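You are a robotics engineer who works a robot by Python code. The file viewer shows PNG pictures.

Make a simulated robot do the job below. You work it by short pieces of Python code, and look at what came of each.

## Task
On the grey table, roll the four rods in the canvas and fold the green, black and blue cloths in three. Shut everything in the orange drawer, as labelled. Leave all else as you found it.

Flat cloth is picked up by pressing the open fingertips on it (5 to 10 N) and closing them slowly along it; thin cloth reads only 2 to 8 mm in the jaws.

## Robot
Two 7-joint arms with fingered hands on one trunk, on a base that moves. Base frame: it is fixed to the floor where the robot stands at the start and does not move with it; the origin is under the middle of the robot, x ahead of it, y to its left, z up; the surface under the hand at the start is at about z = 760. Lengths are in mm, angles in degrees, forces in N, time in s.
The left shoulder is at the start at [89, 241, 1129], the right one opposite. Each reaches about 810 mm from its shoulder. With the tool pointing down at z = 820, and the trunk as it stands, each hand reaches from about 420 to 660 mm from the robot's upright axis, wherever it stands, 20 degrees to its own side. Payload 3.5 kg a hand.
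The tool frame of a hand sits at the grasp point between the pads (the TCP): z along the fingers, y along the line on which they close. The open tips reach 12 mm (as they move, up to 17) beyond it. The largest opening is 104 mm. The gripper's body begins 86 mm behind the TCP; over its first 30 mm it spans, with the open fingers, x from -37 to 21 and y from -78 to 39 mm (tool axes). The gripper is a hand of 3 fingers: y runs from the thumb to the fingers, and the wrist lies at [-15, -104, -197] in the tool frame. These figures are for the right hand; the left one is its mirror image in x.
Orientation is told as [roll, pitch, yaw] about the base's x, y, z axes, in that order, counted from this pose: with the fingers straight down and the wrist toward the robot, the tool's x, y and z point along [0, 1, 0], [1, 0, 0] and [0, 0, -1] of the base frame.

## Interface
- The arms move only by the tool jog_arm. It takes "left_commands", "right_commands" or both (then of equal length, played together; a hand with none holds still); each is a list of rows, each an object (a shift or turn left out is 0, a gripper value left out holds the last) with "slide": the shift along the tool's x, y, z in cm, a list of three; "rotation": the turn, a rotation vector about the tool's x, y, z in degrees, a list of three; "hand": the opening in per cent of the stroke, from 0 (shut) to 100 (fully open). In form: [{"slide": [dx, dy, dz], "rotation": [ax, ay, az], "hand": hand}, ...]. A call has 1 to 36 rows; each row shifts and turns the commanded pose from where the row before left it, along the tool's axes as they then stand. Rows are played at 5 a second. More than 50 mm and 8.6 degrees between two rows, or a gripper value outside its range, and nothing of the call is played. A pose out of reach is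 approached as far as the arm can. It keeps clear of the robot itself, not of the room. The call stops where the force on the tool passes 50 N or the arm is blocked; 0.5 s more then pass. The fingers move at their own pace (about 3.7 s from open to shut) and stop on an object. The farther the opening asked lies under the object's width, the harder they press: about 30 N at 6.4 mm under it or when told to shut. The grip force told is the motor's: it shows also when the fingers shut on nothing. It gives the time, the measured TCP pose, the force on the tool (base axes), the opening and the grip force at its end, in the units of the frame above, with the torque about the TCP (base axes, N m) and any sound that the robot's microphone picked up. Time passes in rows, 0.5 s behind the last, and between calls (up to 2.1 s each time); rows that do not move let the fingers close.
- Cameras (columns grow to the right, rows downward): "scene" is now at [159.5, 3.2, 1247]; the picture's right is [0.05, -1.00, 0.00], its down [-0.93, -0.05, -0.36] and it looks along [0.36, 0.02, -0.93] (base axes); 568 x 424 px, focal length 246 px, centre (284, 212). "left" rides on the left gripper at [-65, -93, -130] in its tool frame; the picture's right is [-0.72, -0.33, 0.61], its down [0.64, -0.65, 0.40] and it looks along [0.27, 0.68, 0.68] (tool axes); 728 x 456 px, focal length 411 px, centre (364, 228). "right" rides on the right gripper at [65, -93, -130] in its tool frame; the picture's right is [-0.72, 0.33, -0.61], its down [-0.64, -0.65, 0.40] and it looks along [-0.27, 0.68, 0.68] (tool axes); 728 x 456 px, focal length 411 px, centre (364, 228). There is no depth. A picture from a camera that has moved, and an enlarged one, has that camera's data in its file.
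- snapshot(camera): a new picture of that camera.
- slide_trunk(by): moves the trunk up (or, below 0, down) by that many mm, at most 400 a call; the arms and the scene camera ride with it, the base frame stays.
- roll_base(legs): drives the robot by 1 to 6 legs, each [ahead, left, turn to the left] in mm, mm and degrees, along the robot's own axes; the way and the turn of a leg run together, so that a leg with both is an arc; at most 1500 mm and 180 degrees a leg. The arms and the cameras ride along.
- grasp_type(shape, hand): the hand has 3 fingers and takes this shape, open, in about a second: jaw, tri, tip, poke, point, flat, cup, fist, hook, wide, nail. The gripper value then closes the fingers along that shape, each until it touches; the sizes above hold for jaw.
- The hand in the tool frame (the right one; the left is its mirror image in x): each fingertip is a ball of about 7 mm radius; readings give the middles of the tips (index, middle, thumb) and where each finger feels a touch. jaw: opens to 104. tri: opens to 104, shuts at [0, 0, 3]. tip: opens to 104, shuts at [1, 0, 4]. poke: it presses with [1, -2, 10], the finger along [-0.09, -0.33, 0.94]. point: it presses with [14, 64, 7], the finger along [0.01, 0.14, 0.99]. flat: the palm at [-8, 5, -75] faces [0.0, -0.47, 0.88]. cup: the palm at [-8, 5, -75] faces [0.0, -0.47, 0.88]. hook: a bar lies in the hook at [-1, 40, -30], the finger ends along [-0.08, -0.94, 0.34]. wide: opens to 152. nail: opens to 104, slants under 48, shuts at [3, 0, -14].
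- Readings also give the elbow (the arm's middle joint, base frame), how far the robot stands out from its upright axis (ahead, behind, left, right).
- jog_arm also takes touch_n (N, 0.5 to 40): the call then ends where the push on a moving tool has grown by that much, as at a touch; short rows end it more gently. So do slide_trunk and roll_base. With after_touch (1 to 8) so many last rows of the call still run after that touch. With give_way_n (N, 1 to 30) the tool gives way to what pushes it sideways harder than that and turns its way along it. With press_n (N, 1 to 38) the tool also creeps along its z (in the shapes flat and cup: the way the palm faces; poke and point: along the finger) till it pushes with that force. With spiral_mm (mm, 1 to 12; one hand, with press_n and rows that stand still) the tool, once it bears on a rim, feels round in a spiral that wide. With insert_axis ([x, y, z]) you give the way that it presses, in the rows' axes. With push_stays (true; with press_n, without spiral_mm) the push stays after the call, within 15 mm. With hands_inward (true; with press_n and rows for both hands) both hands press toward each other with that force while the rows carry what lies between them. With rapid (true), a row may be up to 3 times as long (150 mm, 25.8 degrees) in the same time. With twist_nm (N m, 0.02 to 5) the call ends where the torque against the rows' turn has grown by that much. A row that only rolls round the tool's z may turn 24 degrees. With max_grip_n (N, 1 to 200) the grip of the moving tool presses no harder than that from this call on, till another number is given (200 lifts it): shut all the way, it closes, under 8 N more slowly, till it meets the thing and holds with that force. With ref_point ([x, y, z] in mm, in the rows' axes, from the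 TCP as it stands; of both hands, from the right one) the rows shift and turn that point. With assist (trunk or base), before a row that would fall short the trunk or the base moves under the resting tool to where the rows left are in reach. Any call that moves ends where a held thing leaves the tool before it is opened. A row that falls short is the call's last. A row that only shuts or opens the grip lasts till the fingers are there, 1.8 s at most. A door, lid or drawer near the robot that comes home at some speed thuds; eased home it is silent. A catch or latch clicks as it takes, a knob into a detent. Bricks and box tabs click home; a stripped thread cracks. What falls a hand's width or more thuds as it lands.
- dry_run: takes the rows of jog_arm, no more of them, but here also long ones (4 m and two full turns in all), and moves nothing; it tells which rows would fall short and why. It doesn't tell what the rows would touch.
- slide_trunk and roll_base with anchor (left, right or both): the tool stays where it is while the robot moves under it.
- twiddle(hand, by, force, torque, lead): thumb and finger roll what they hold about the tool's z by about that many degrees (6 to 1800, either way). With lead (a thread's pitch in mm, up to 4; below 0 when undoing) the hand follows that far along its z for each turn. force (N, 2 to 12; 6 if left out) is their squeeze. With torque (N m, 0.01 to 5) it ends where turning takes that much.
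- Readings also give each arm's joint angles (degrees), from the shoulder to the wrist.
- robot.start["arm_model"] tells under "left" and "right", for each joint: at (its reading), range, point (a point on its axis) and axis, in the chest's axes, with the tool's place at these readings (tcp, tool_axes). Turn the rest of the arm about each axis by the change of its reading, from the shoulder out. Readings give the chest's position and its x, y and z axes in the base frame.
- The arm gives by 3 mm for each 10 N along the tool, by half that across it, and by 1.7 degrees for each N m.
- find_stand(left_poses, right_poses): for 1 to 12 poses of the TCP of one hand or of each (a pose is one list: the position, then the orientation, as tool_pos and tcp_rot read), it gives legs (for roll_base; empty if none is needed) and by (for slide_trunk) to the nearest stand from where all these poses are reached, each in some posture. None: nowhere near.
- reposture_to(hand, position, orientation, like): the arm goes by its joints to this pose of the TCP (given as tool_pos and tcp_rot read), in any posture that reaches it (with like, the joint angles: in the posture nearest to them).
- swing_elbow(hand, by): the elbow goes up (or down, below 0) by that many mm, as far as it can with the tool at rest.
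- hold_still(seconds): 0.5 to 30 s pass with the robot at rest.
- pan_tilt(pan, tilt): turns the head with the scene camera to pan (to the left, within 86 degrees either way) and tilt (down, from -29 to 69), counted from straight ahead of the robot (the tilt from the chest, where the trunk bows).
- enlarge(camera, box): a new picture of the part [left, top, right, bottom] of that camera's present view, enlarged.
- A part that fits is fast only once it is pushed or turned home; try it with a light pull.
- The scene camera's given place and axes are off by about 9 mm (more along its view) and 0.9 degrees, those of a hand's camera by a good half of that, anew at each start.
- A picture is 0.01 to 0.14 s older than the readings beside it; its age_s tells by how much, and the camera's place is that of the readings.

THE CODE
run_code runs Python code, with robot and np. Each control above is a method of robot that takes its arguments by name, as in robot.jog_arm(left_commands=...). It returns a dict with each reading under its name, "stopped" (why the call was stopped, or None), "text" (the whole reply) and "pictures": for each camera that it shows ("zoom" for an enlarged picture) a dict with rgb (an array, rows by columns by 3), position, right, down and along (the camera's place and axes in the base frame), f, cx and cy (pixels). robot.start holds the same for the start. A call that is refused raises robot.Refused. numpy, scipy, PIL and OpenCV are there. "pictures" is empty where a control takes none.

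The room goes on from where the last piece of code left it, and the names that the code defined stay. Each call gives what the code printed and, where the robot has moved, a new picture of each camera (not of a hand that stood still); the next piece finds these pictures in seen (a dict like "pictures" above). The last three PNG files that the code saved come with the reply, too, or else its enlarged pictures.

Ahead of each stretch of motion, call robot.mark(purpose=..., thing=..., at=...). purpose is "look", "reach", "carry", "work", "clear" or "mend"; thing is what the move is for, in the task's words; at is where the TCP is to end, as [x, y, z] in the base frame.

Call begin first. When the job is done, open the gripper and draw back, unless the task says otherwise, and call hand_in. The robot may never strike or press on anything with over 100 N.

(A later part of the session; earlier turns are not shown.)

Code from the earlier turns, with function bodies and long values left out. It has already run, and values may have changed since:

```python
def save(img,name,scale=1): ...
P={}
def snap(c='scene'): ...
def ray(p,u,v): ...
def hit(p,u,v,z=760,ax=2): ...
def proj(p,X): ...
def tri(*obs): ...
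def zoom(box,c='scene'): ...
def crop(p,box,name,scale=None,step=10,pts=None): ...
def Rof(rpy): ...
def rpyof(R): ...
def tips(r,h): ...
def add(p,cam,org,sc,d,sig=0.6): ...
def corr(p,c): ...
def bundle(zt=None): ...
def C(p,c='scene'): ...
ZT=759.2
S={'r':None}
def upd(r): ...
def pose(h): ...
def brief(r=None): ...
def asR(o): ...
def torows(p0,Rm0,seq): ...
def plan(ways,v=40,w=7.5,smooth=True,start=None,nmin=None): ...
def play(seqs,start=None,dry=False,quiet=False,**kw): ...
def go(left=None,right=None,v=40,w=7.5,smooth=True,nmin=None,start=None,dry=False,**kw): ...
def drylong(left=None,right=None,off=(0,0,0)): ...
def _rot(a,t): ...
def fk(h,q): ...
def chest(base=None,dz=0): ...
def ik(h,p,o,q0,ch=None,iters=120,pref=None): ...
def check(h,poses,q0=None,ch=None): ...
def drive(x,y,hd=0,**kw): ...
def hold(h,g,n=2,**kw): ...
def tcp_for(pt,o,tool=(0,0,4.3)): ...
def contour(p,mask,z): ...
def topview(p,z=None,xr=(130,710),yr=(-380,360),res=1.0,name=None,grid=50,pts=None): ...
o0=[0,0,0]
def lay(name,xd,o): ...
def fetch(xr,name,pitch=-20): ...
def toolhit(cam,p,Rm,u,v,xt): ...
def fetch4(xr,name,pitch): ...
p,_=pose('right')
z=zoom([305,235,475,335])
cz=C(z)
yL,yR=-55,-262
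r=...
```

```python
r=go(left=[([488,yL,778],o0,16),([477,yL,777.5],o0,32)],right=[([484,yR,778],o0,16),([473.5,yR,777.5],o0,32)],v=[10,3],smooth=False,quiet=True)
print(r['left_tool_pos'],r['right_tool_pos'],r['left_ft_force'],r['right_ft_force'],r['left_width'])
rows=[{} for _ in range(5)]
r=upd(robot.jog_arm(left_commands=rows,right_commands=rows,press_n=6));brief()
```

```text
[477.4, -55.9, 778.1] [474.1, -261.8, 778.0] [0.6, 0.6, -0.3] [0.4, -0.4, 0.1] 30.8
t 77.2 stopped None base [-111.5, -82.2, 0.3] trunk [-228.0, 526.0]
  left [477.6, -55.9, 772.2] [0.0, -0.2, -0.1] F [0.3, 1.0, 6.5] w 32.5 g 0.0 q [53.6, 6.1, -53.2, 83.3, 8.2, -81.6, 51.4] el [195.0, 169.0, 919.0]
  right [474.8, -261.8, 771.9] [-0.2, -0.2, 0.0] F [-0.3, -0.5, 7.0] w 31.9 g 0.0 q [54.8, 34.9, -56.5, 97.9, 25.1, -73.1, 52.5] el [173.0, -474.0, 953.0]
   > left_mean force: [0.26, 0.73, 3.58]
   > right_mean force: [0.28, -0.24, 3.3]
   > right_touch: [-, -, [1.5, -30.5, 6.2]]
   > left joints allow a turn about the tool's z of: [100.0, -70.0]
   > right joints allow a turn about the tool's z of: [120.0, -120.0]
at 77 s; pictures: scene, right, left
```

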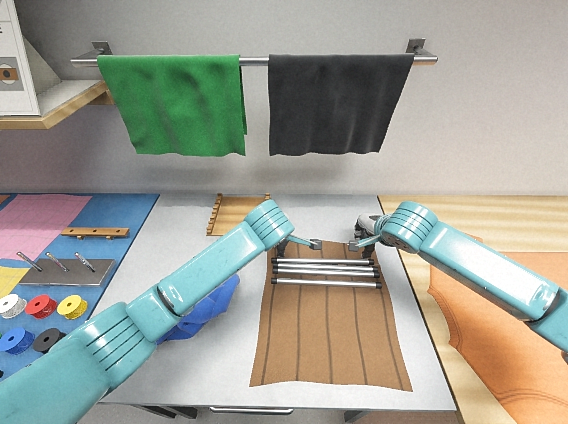

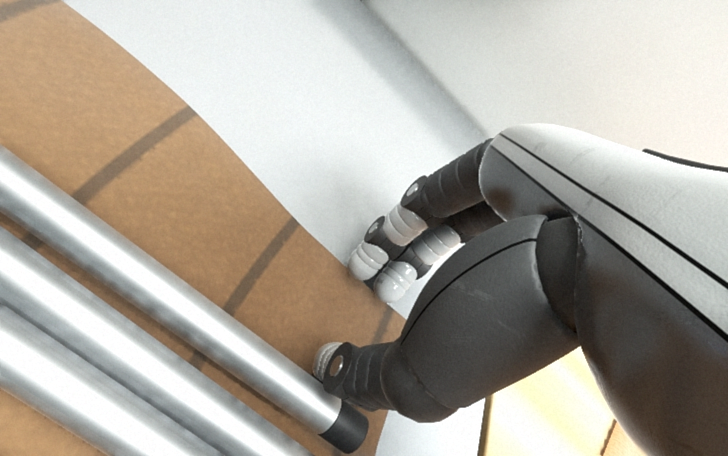

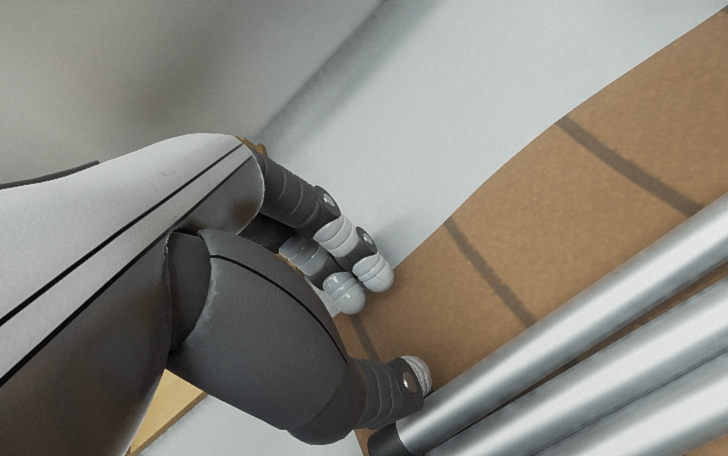

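```python
rows=[{'hand':float(h)} for h in(26,22,18,14,10,5,0)]+[{},{}]
r=upd(robot.jog_arm(left_commands=rows,right_commands=rows,press_n=6));brief()
print(r['left_fingertips'],r['right_fingertips'])
crop(seen['right'],(200,150,500,400),'a.png',scale=4,step=20);crop(seen['left'],(230,150,530,400),'b.png',scale=4,step=20)
```

```text
t 78.3 stopped stopped in row 2 (left hand): the held thing left the tool; the commanded pose is now the measured one base [-111.5, -82.2, 0.3] trunk [-228.0, 526.0]
  left [477.2, -56.7, 772.7] [-0.1, -0.2, -0.2] F [-1.4, 0.9, 7.2] w 21.5 g 0.1 q [53.6, 6.1, -53.1, 83.5, 8.2, -81.6, 51.4] el [194.0, 169.0, 919.0]
  right [474.2, -262.5, 770.2] [-0.2, -0.2, 0.0] F [0.3, -0.4, 1.7] w 12.3 g 17.6 q [54.6, 35.1, -56.6, 97.9, 25.0, -72.9, 52.6] el [172.0, -475.0, 952.0]
   > left_mean force: [0.8, 0.13, 1.81]
   > right_mean force: [0.64, 0.19, 2.23]
   > left joints allow a turn about the tool's z of: [100.0, -70.0]
   > right joints allow a turn about the tool's z of: [120.0, -120.0]
   > stopped in row 2 (left hand): the held thing left the tool; the commanded pose is now the measured one
[[-6.2, 19.5, 3.4], [10.9, 19.3, 4.0], [0.5, -17.9, 1.8]] [[6.1, 7.6, 1.9], [-10.7, 8.3, 1.9], [1.5, -0.9, -1.5]]
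a.png (200, 150, 500, 400) scale 4
b.png (230, 150, 530, 400) scale 4
at 78 s; pictures: scene, right, left, a.png, b.png
```

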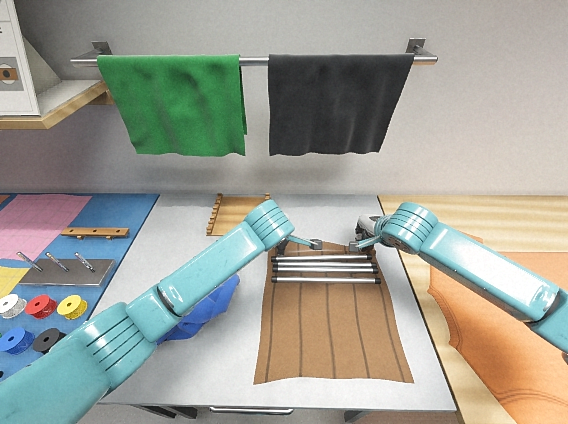

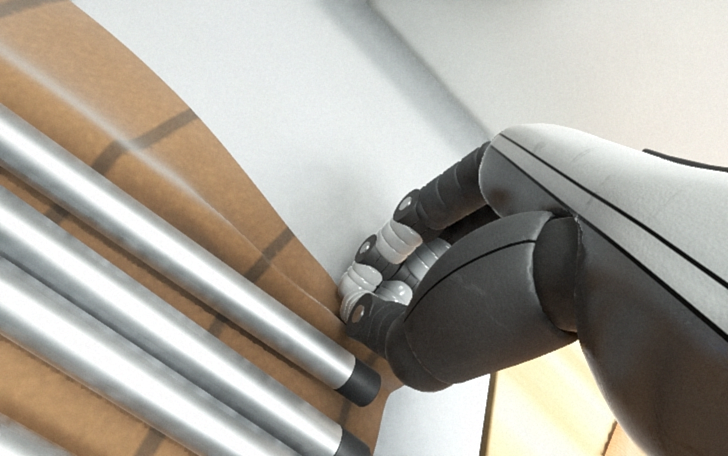

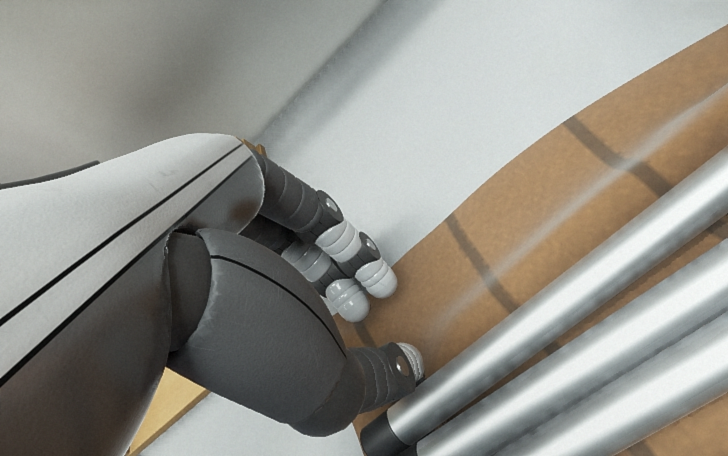

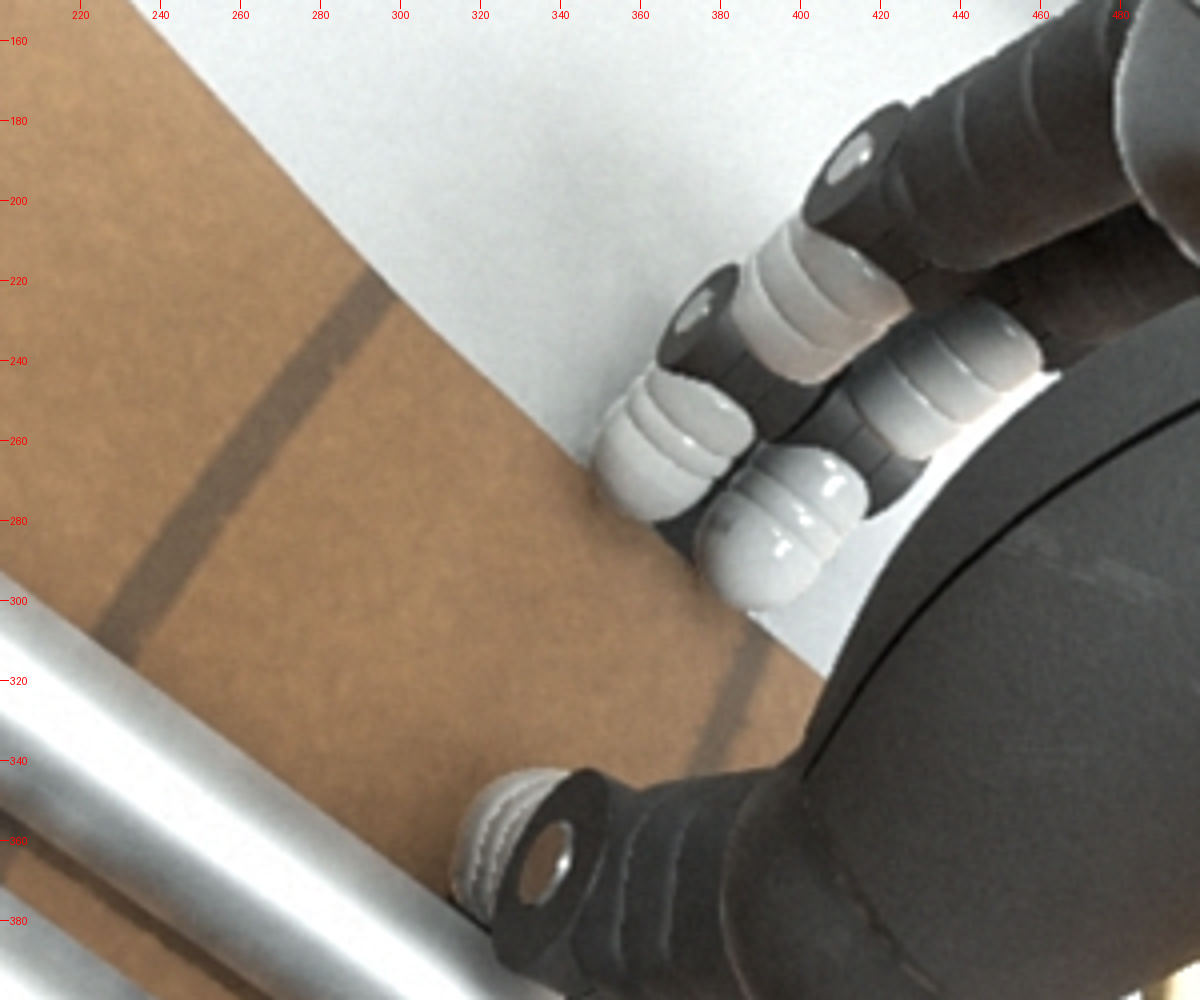

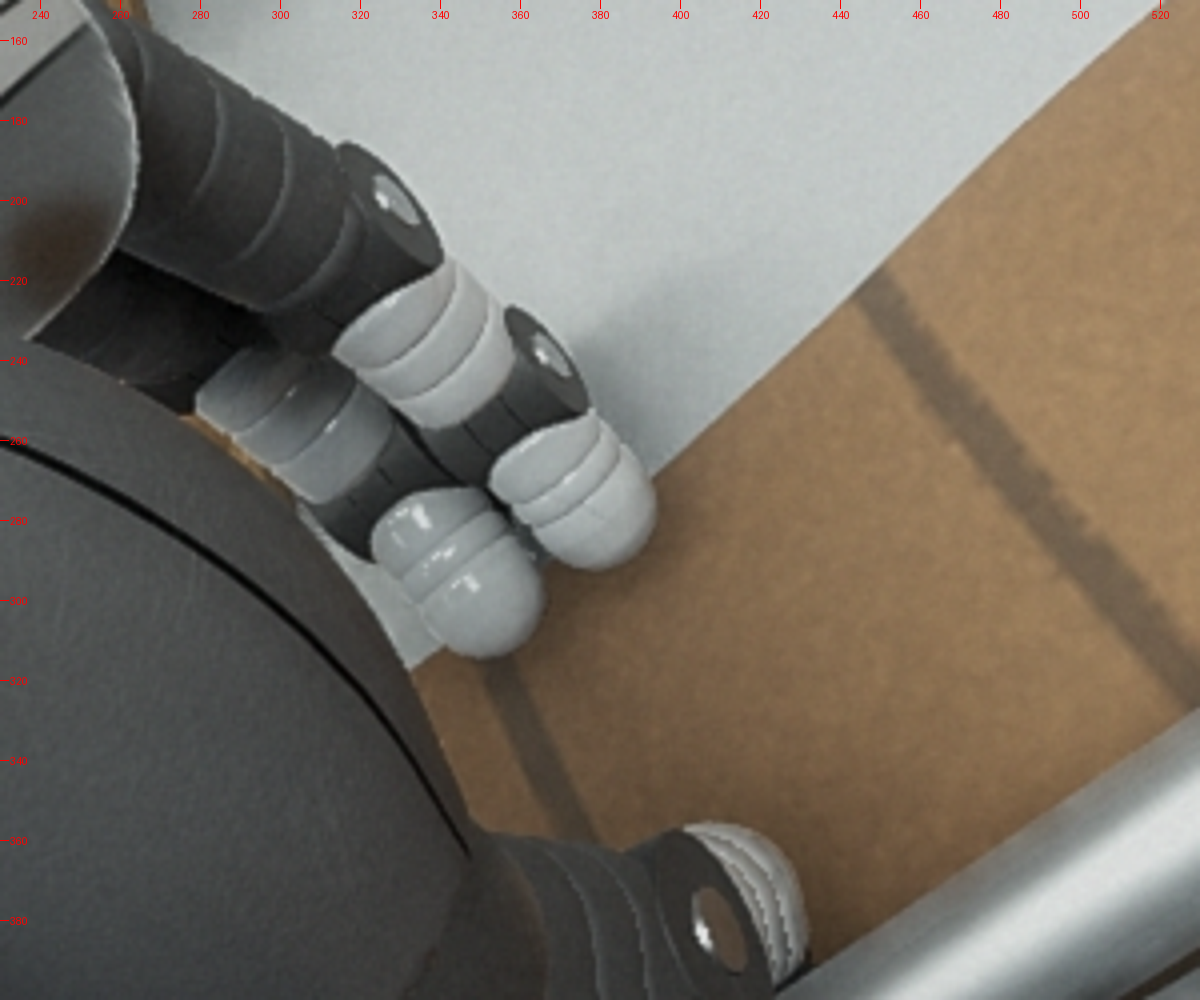

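```python
zr=zoom([280,230,440,370],'right')
zl=zoom([300,250,480,400],'left')
zs=zoom([250,215,400,305])
```

```text
at 79 s; pictures: 073_zoom.png, 074_zoom.png, 075_zoom.png
```

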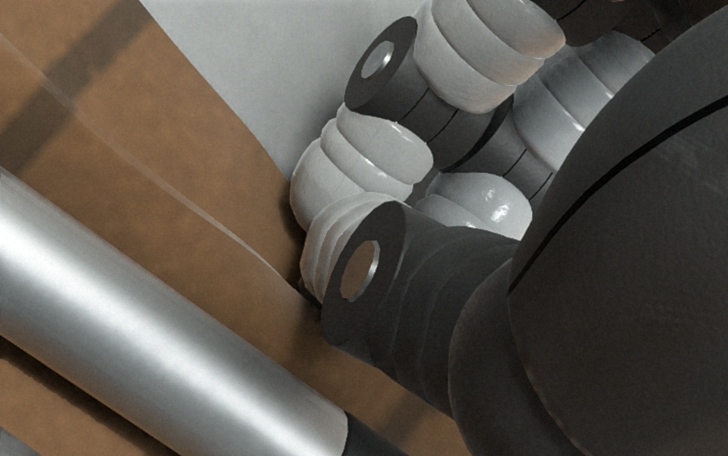

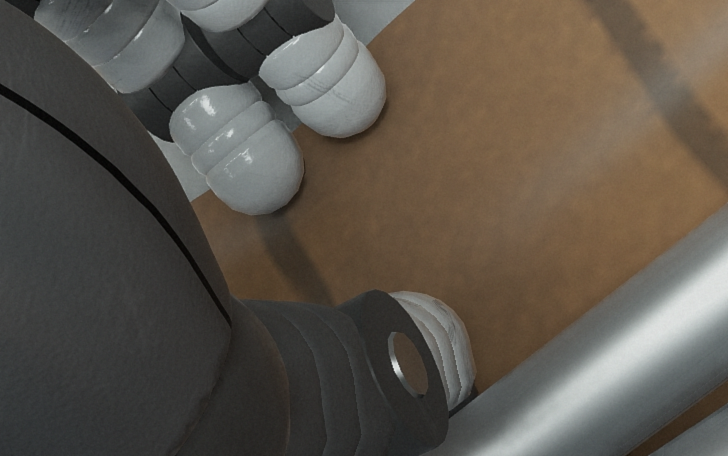

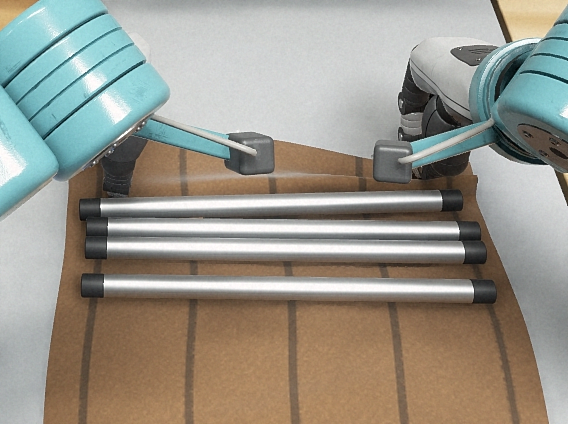

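```python
rows=[{'hand':0},{},{}]
r=upd(robot.jog_arm(left_commands=rows,right_commands=rows,press_n=6));brief()
print(r['left_fingertips'],r['right_fingertips'])
zr=zoom([260,210,460,390],'right')
zl=zoom([280,210,480,390],'left')
```

```text
t 79.8 stopped stopped in row 1 (right hand): the held thing left the tool; the commanded pose is now the measured one base [-111.6, -82.1, 0.3] trunk [-228.0, 526.0]
  left [478.7, -56.4, 773.3] [-0.1, -0.4, -0.1] F [0.2, -0.1, 2.7] w 0.0 g 2.9 q [53.7, 6.1, -53.1, 83.4, 8.1, -81.5, 51.4] el [195.0, 169.0, 919.0]
  right [476.2, -261.6, 772.4] [0.0, -0.6, 0.0] F [0.7, 1.2, 4.6] w 0.0 g 0.0 q [54.6, 35.0, -56.4, 98.0, 24.8, -72.7, 52.7] el [173.0, -475.0, 952.0]
   > left joints allow a turn about the tool's z of: [100.0, -70.0]
   > right joints allow a turn about the tool's z of: [120.0, -120.0]
   > stopped in row 1 (right hand): the held thing left the tool; the commanded pose is now the measured one
[[-6.6, 2.0, 3.6], [10.8, 2.9, 5.4], [-0.4, -7.2, 5.7]] [[6.3, 5.6, 4.1], [-11.2, 3.2, 3.8], [-1.5, -4.7, 2.8]]
at 80 s; pictures: scene, right, left, 077_zoom.png, 078_zoom.png
```

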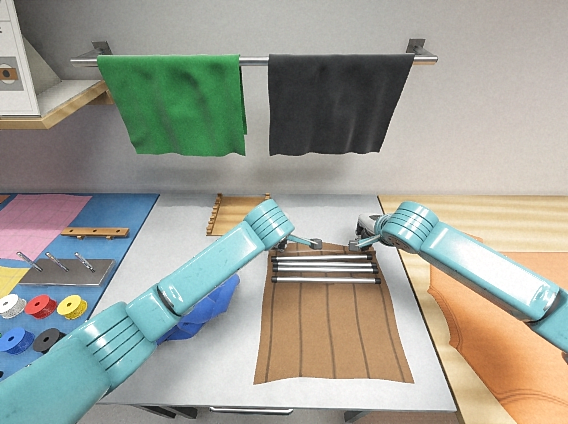

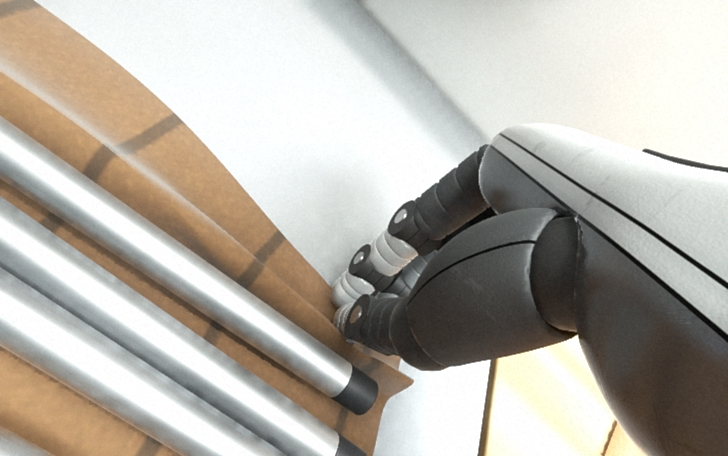

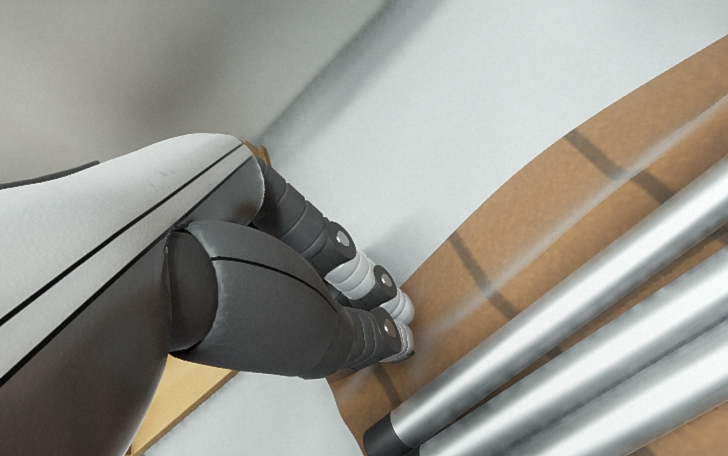

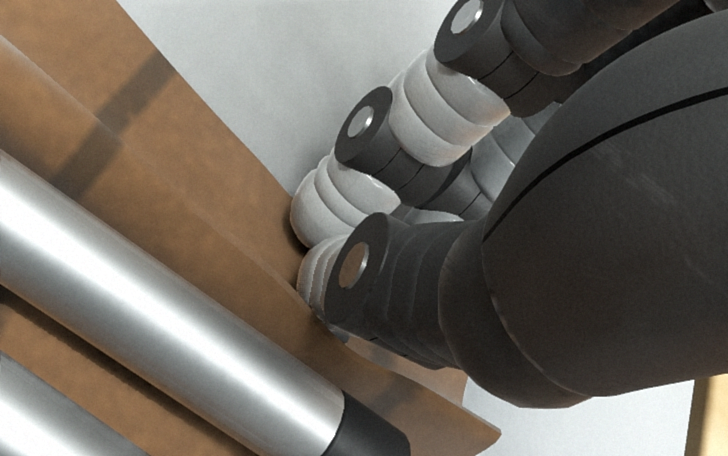

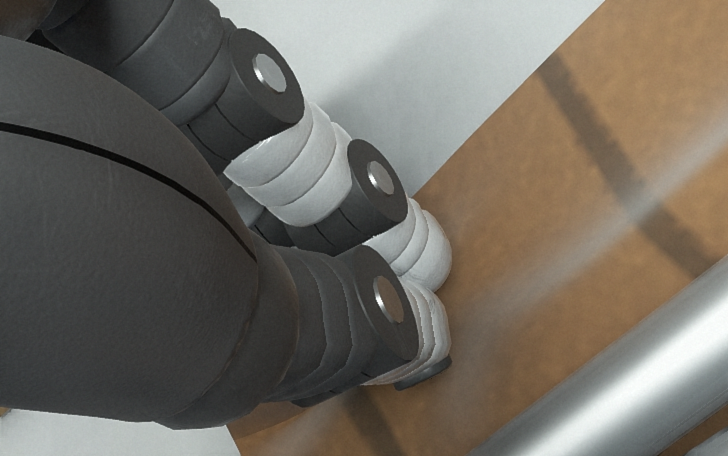

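```python
r=upd(robot.hold_still(seconds=0.5));brief()
print(r['left_fingertips'],r['right_fingertips'])
zs=zoom([250,215,400,305])
zr=zoom([260,230,460,430],'right')
zl=zoom([280,230,480,430],'left')
```

```text
t 82.3 stopped None base [-111.5, -82.2, 0.3] trunk [-228.0, 526.0]
  left [478.5, -56.4, 772.5] [-0.1, -0.3, -0.1] F [0.2, 0.5, -0.1] w 0.0 g 29.9 q [53.6, 6.1, -53.1, 83.4, 8.1, -81.5, 51.4] el [195.0, 169.0, 919.0]
  right [476.4, -262.6, 771.9] [-0.1, -0.5, -0.1] F [0.9, -0.2, 3.5] w 0.0 g 29.7 q [54.6, 35.1, -56.4, 97.9, 24.8, -72.7, 52.6] el [173.0, -475.0, 952.0]
   > left_mean force: [0.14, 0.24, -0.01]
   > right_mean force: [0.93, -0.08, 3.51]
[[-7.0, -1.7, 2.7], [11.9, -1.1, 3.8], [1.2, 3.7, 1.8]] [[7.1, 1.6, 3.2], [-9.8, 0.9, 2.7], [-0.7, 1.7, 1.8]]
at 82 s; pictures: scene, 081_zoom.png, 082_zoom.png, 083_zoom.png
```

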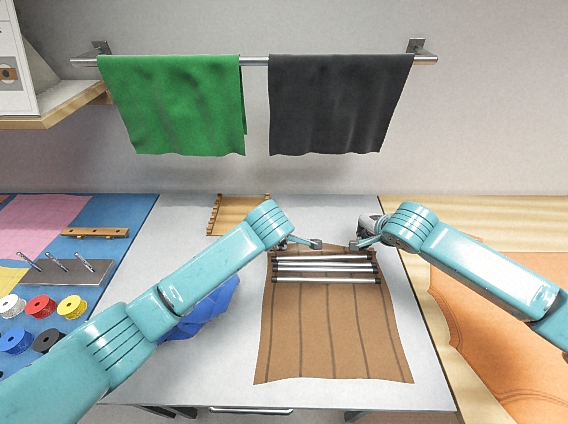

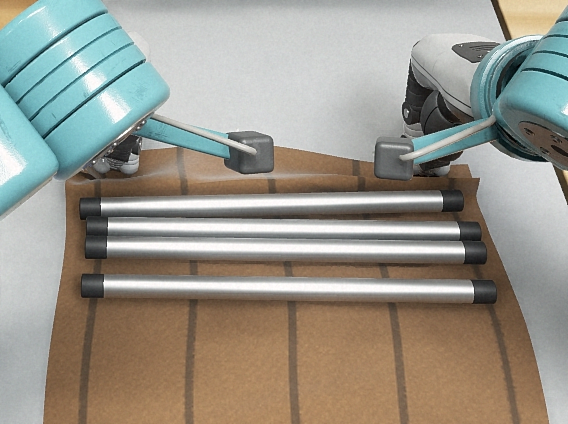

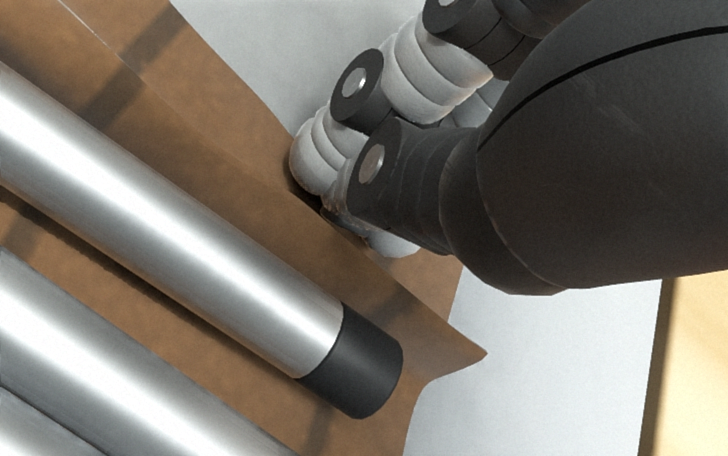

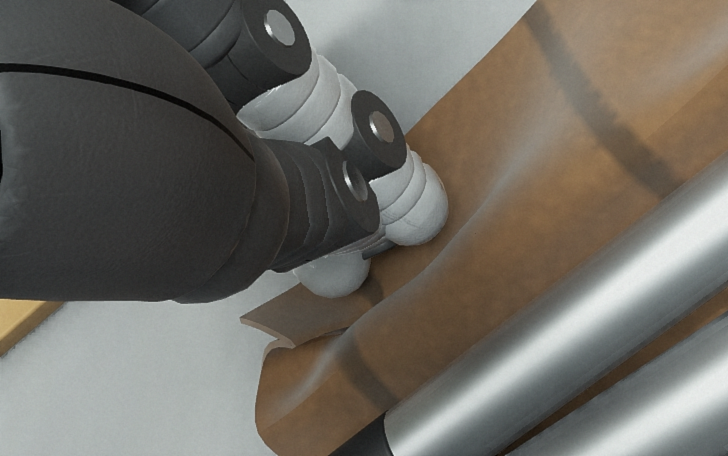

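```python
robot.mark(purpose='mend',thing='far edge of the canvas',at=[485,-55,800])
pl,_=pose('left');pr,_=pose('right')
r=go(left=[(pl+[0,0,12],o0,None),(pl+[8,0,28],o0,20)],right=[(pr+[0,0,12],o0,None),(pr+[8,0,28],o0,20)],v=5,nmin=[2,5])
zs=zoom([250,215,400,305])
```

```text
t 84.4 stopped None base [-111.5, -82.2, 0.3] trunk [-228.0, 526.0]
  left [486.5, -55.9, 800.5] [-0.1, 0.1, -0.1] F [0.2, 0.7, -0.6] w 20.3 g 0.0 q [56.5, 5.3, -51.3, 83.9, 10.3, -84.8, 49.6] el [205.0, 166.0, 931.0]
  right [483.8, -262.7, 797.9] [-0.1, 0.1, -0.1] F [-0.3, 0.0, -0.4] w 19.4 g 0.0 q [57.5, 34.7, -55.0, 98.2, 27.9, -76.1, 50.8] el [183.0, -473.0, 962.0]
   > left joints allow a turn about the tool's z of: [100.0, -70.0]
   > right joints allow a turn about the tool's z of: [120.0, -110.0]
at 84 s; pictures: scene, right, left, 086_zoom.png
```

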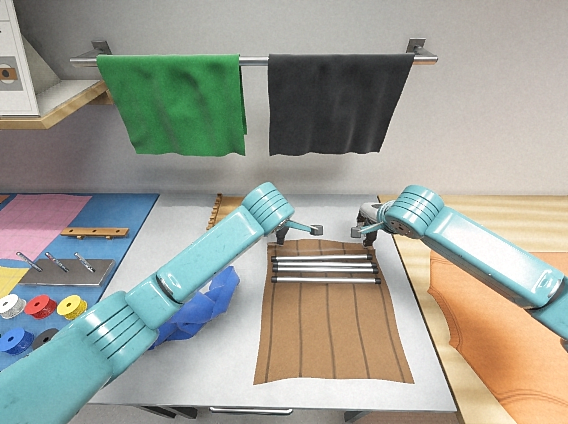

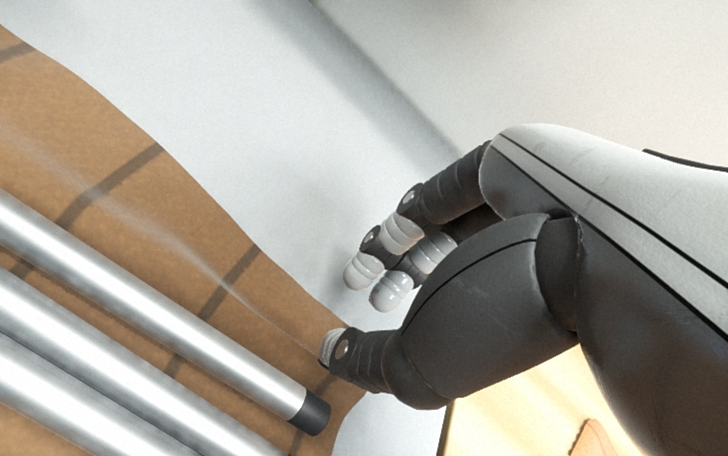

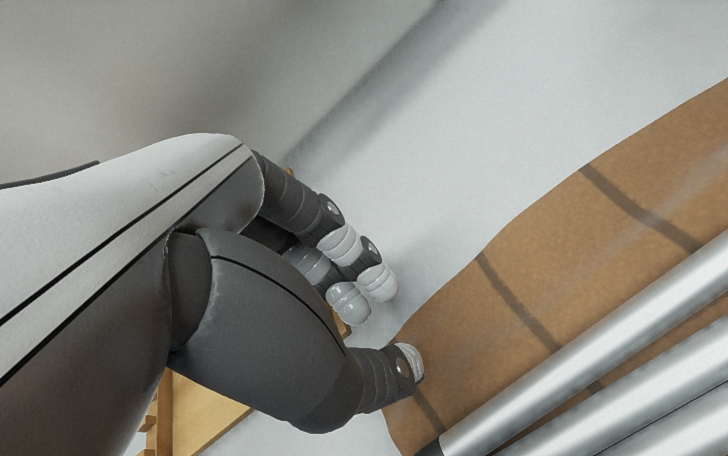

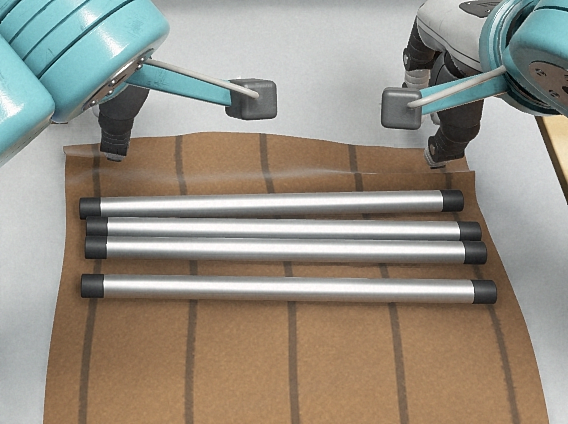

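```python
P['r11']=snap('right');P['l11']=snap('left')
zr=zoom([240,300,420,456],'right')
zl=zoom([330,290,510,456],'left')
zs=zoom([255,225,400,300]);cz=C(zs)
save(zr['rgb'],'b.png',1.5);save(zl['rgb'],'c.png',1.5)
topview(cz,z=765,xr=(340,540),yr=(-330,10),res=0.3,name='a.png',grid=20)
```

```text
at 84 s; pictures: b.png, c.png, a.png
```

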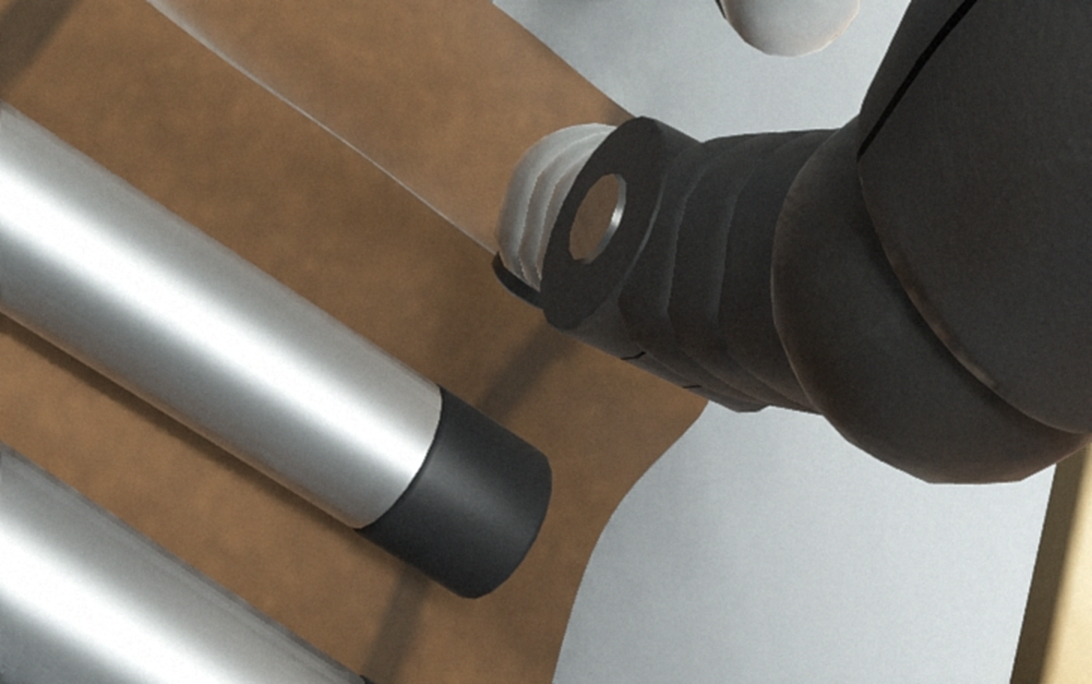

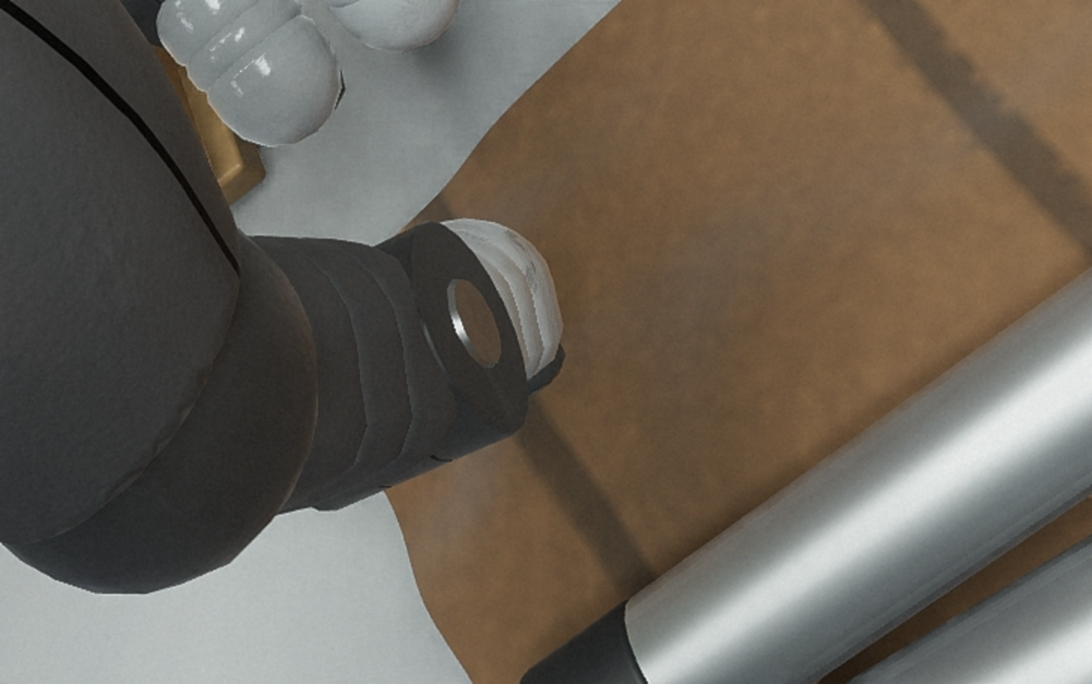

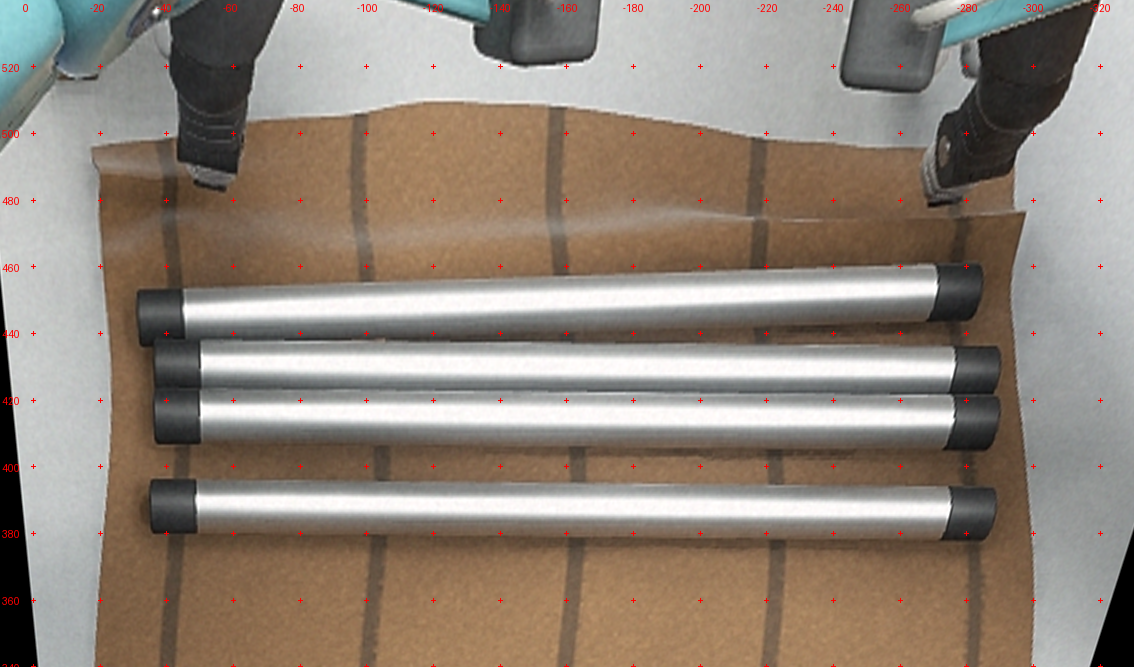

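```python
robot.mark(purpose='mend',thing='far edge of the canvas',at=[457,yL,772])
r=go(left=[([483,yL,779],o0,20),([457,yL,778],o0,58)],right=[([485,yR,779],o0,20),([452,yR,778],o0,58)],v=[8,3.2],smooth=False,quiet=True,max_grip_n=12)
print(r['stopped'],r['left_tool_pos'],r['right_tool_pos'],r['left_ft_force'],r['right_ft_force'],r['left_width'],r['right_width'])
rows=[{'slide':[0,0.25,0]}]+[{} for _ in range(5)]
r=upd(robot.jog_arm(left_commands=rows,right_commands=rows,press_n=9));brief()
print(r['left_fingertips'],r['right_fingertips'])
```

```text
None [457.4, -55.4, 778.5] [452.2, -262.3, 778.0] [0.8, 0.1, -0.1] [0.7, 0.1, 0.6] 57.4 58.0
t 89.3 stopped None base [-111.5, -82.2, 0.3] trunk [-228.0, 526.0]
  left [460.7, -56.4, 772.2] [-0.2, -0.2, -0.2] F [0.0, -0.1, 10.2] w 58.9 g 0.0 q [51.1, 6.9, -52.8, 87.9, 6.8, -83.8, 51.9] el [185.0, 173.0, 910.0]
  right [454.5, -261.5, 771.4] [-0.1, -0.1, -0.1] F [0.0, -1.3, 9.4] w 57.8 g 0.1 q [52.0, 36.5, -55.5, 102.8, 23.8, -75.1, 54.0] el [162.0, -482.0, 947.0]
   > left_mean force: [0.24, 1.25, 7.46]
   > right_mean force: [0.22, -0.81, 7.27]
   > right_touch: [[9.5, 38.1, 12.4], [-8.3, 34.6, 11.8], [0.2, -45.7, 1.5]]
   > left joints allow a turn about the tool's z of: [110.0, -80.0]
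   > right joints allow a turn about the tool's z of: [70.0, -130.0]
[[-7.3, 35.7, 2.4], [10.4, 36.3, 4.0], [0.7, -36.6, 3.4]] [[6.0, 36.4, 4.2], [-11.5, 35.3, 3.9], [-0.9, -37.1, 3.2]]
at 89 s; pictures: scene, right, left
```

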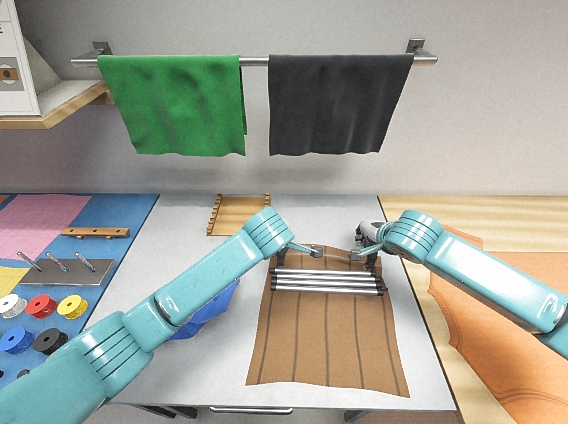

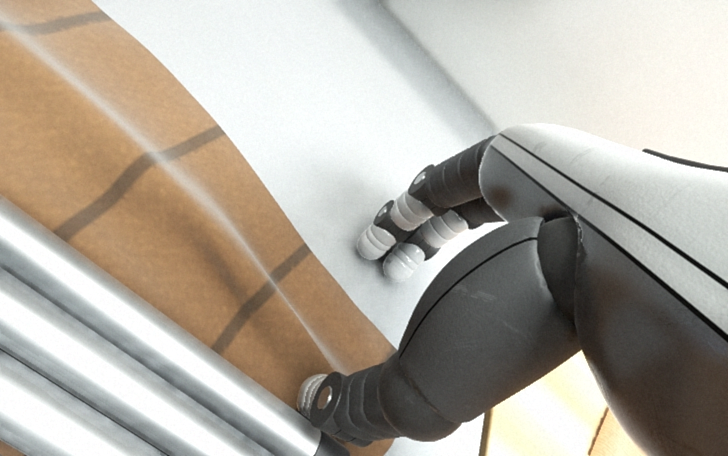

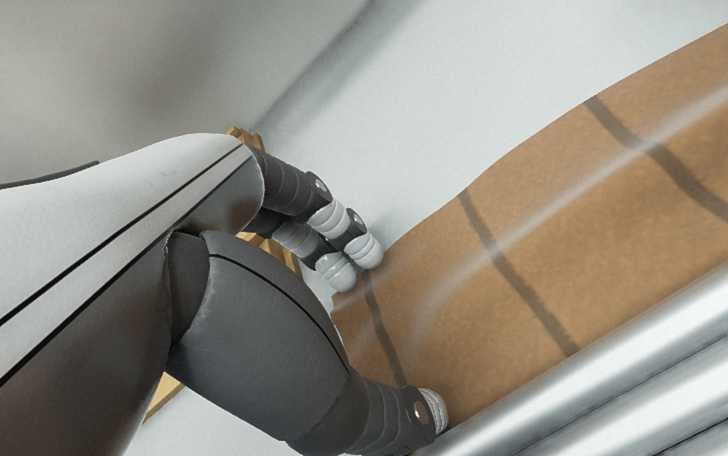

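```python
cr=C(seen['right'],'right');cl=C(seen['left'],'left')
print('R edge',[hit(cr,*uv,ZT+2) for uv in[(222,128),(305,245),(345,290),(393,348)]])
print('R ridge',[hit(cr,*uv,ZT+10) for uv in[(150,155),(270,275),(338,368)]])
print('L edge',[hit(cl,*uv,ZT+2) for uv in[(332,298),(390,247),(465,190),(590,98)]])
print(tips(S['r'],'right'),tips(S['r'],'left'))
zs=zoom([240,235,420,405]);cz=C(zs)
topview(cz,z=762,xr=(150,540),yr=(-340,20),res=0.4,name='a.png',grid=20)
```

```text
R edge [array([ 489.9, -172.4,  761.2]), array([ 470.3, -230.1,  761.2]), array([ 465.4, -256.1,  761.2]), array([ 457.6, -289.5,  761.2])]
R ridge [array([ 451.1, -165.2,  769.2]), array([ 443.1, -222.9,  769.2]), array([ 429.9, -263.7,  769.2])]
L edge [array([498.2, -31.2, 761.2]), array([498.8, -70.7, 761.2]), array([ 495.5, -113.8,  761.2]), array([ 489.8, -172.7,  761.2])]
[[ 490.9 -255.6  767.3]
 [ 489.8 -273.1  767.6]
 [ 417.4 -262.3  768.1]] [[496.4 -63.8 770. ]
 [497.  -46.1 768.3]
 [424.1 -55.6 768.7]]
at 89 s; pictures: a.png
```

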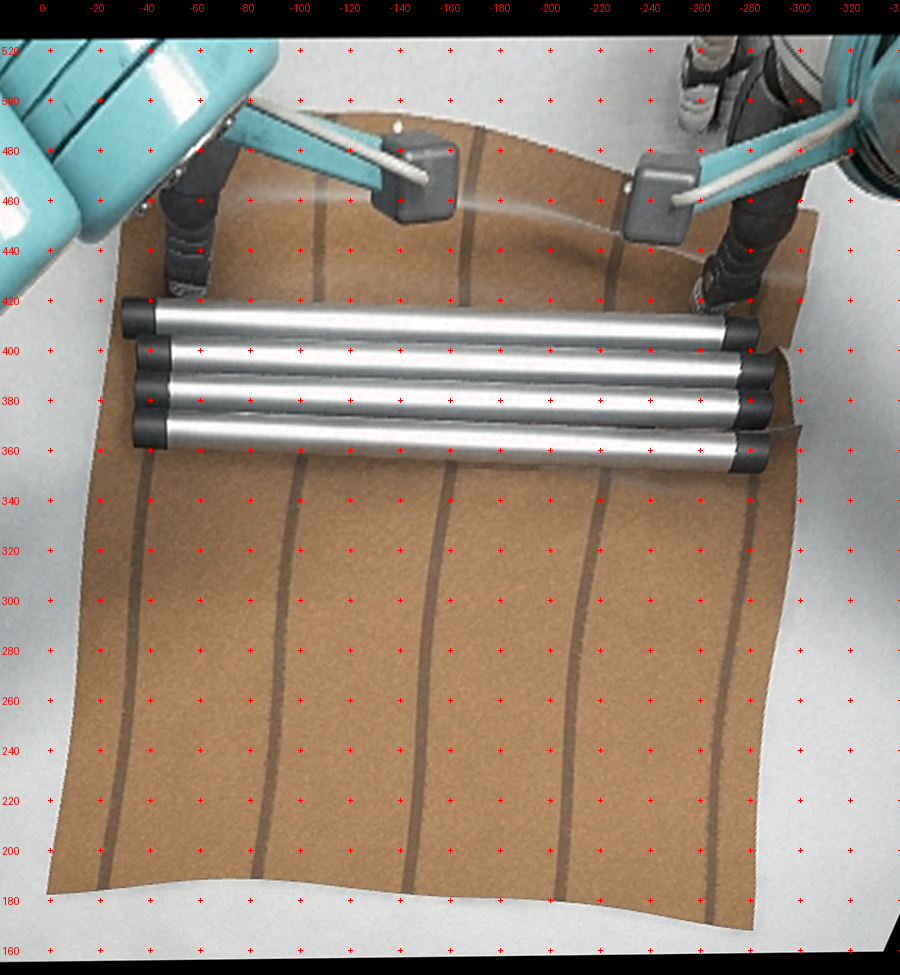

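```python
robot.mark(purpose='work',thing='far edge of the canvas',at=[435,yL,772])
rows=[{'hand':float(w/1.04),'slide':[0,-0.2,0]} for w in np.arange(54,5,-4)]+[{'hand':0},{},{}]
r=upd(robot.jog_arm(left_commands=rows,press_n=8,max_grip_n=12));brief()
print(r['left_fingertips'])
zl=zoom([280,210,500,410],'left')
```

```text
t 93.0 stopped None base [-111.5, -82.2, 0.3] trunk [-228.0, 526.0]
  left [435.6, -56.3, 770.7] [-0.2, -0.6, -0.1] F [2.2, 0.1, 7.8] w 10.3 g 12.2 q [47.9, 8.3, -53.8, 94.4, 4.7, -86.9, 53.6] el [172.0, 181.0, 899.0]
  right [455.3, -260.8, 771.8] [0.0, 0.1, 0.2] F [1.5, -0.1, 8.8] w 58.7 g 0.0 q [52.1, 36.5, -55.4, 102.7, 24.2, -75.0, 53.7] el [163.0, -481.0, 948.0]
   > left_mean force: [3.14, 0.03, 8.94]
   > left_touch: [[-10.3, 10.4, 10.5], -, -]
   > right_mean force: [0.09, -0.7, 8.45]
   > left joints allow a turn about the tool's z of: [130.0, -90.0]
[[-5.7, 10.1, 3.4], [10.7, 9.3, 1.9], [-0.7, -5.1, 0.6]]
at 93 s; pictures: scene, left, 098_zoom.png
```

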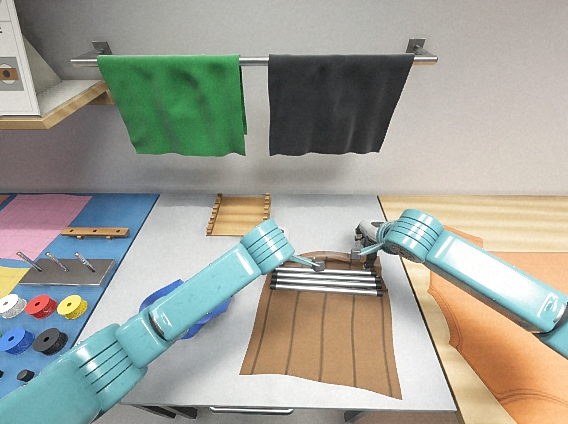

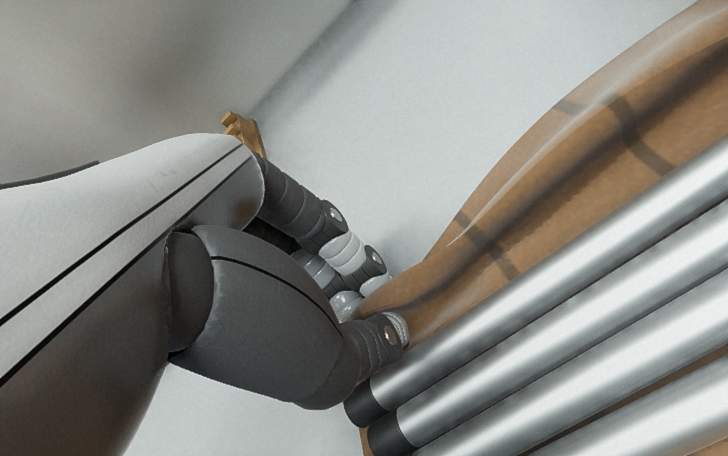

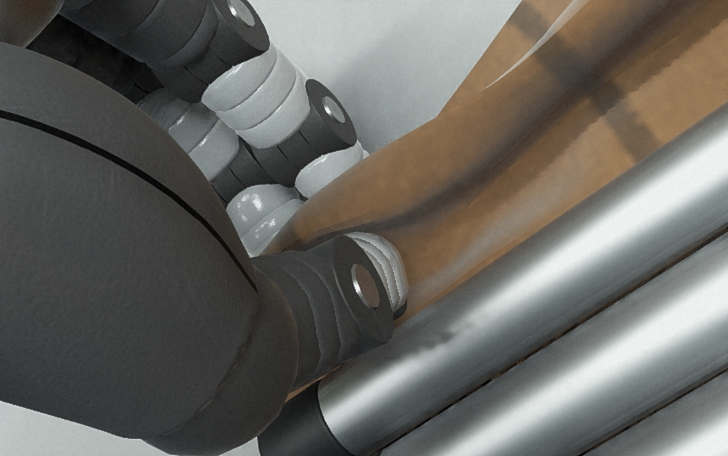

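```python
robot.mark(purpose='work',thing='far edge of the canvas',at=[478,yR,772])
rows=[{'hand':float(max(w,0)/1.04),'slide':[0,0.24,0]} for w in np.arange(53,2,-5)]+[{'hand':0},{},{}]
r=upd(robot.jog_arm(right_commands=rows,press_n=8,max_grip_n=12));brief()
print(r['right_fingertips'])
zr=zoom([240,210,460,410],'right')
zs=zoom([230,230,420,405]);cz=C(zs)
save(zr['rgb'],'b.png',1.3)
topview(cz,z=762,xr=(150,540),yr=(-340,40),res=0.4,name='a.png',grid=20)
```

```text
t 96.3 stopped None base [-111.5, -82.2, 0.3] trunk [-228.0, 526.0]
  left [435.5, -56.2, 770.6] [-0.2, -0.6, -0.1] F [2.1, 0.3, 7.2] w 10.1 g 12.0 q [48.0, 8.3, -53.8, 94.3, 4.7, -86.9, 53.6] el [172.0, 181.0, 899.0]
  right [481.3, -260.7, 770.1] [0.1, -0.4, 0.2] F [-0.6, 1.0, 9.8] w 8.0 g 11.4 q [54.3, 33.8, -55.1, 96.0, 24.9, -72.1, 50.9] el [174.0, -469.0, 949.0]
   > left_mean force: [2.28, 0.07, 7.34]
   > left_touch: [[-9.2, 10.4, 10.4], -, -]
   > right_mean force: [-1.34, 0.39, 8.55]
   > right_touch: [[9.1, 4.8, 11.1], -, -]
   > right joints allow a turn about the tool's z of: [110.0, -110.0]
[[4.7, 4.4, 2.1], [-11.2, 5.6, 2.7], [0.8, -8.1, 0.6]]
at 96 s; pictures: scene, right, b.png, a.png
```

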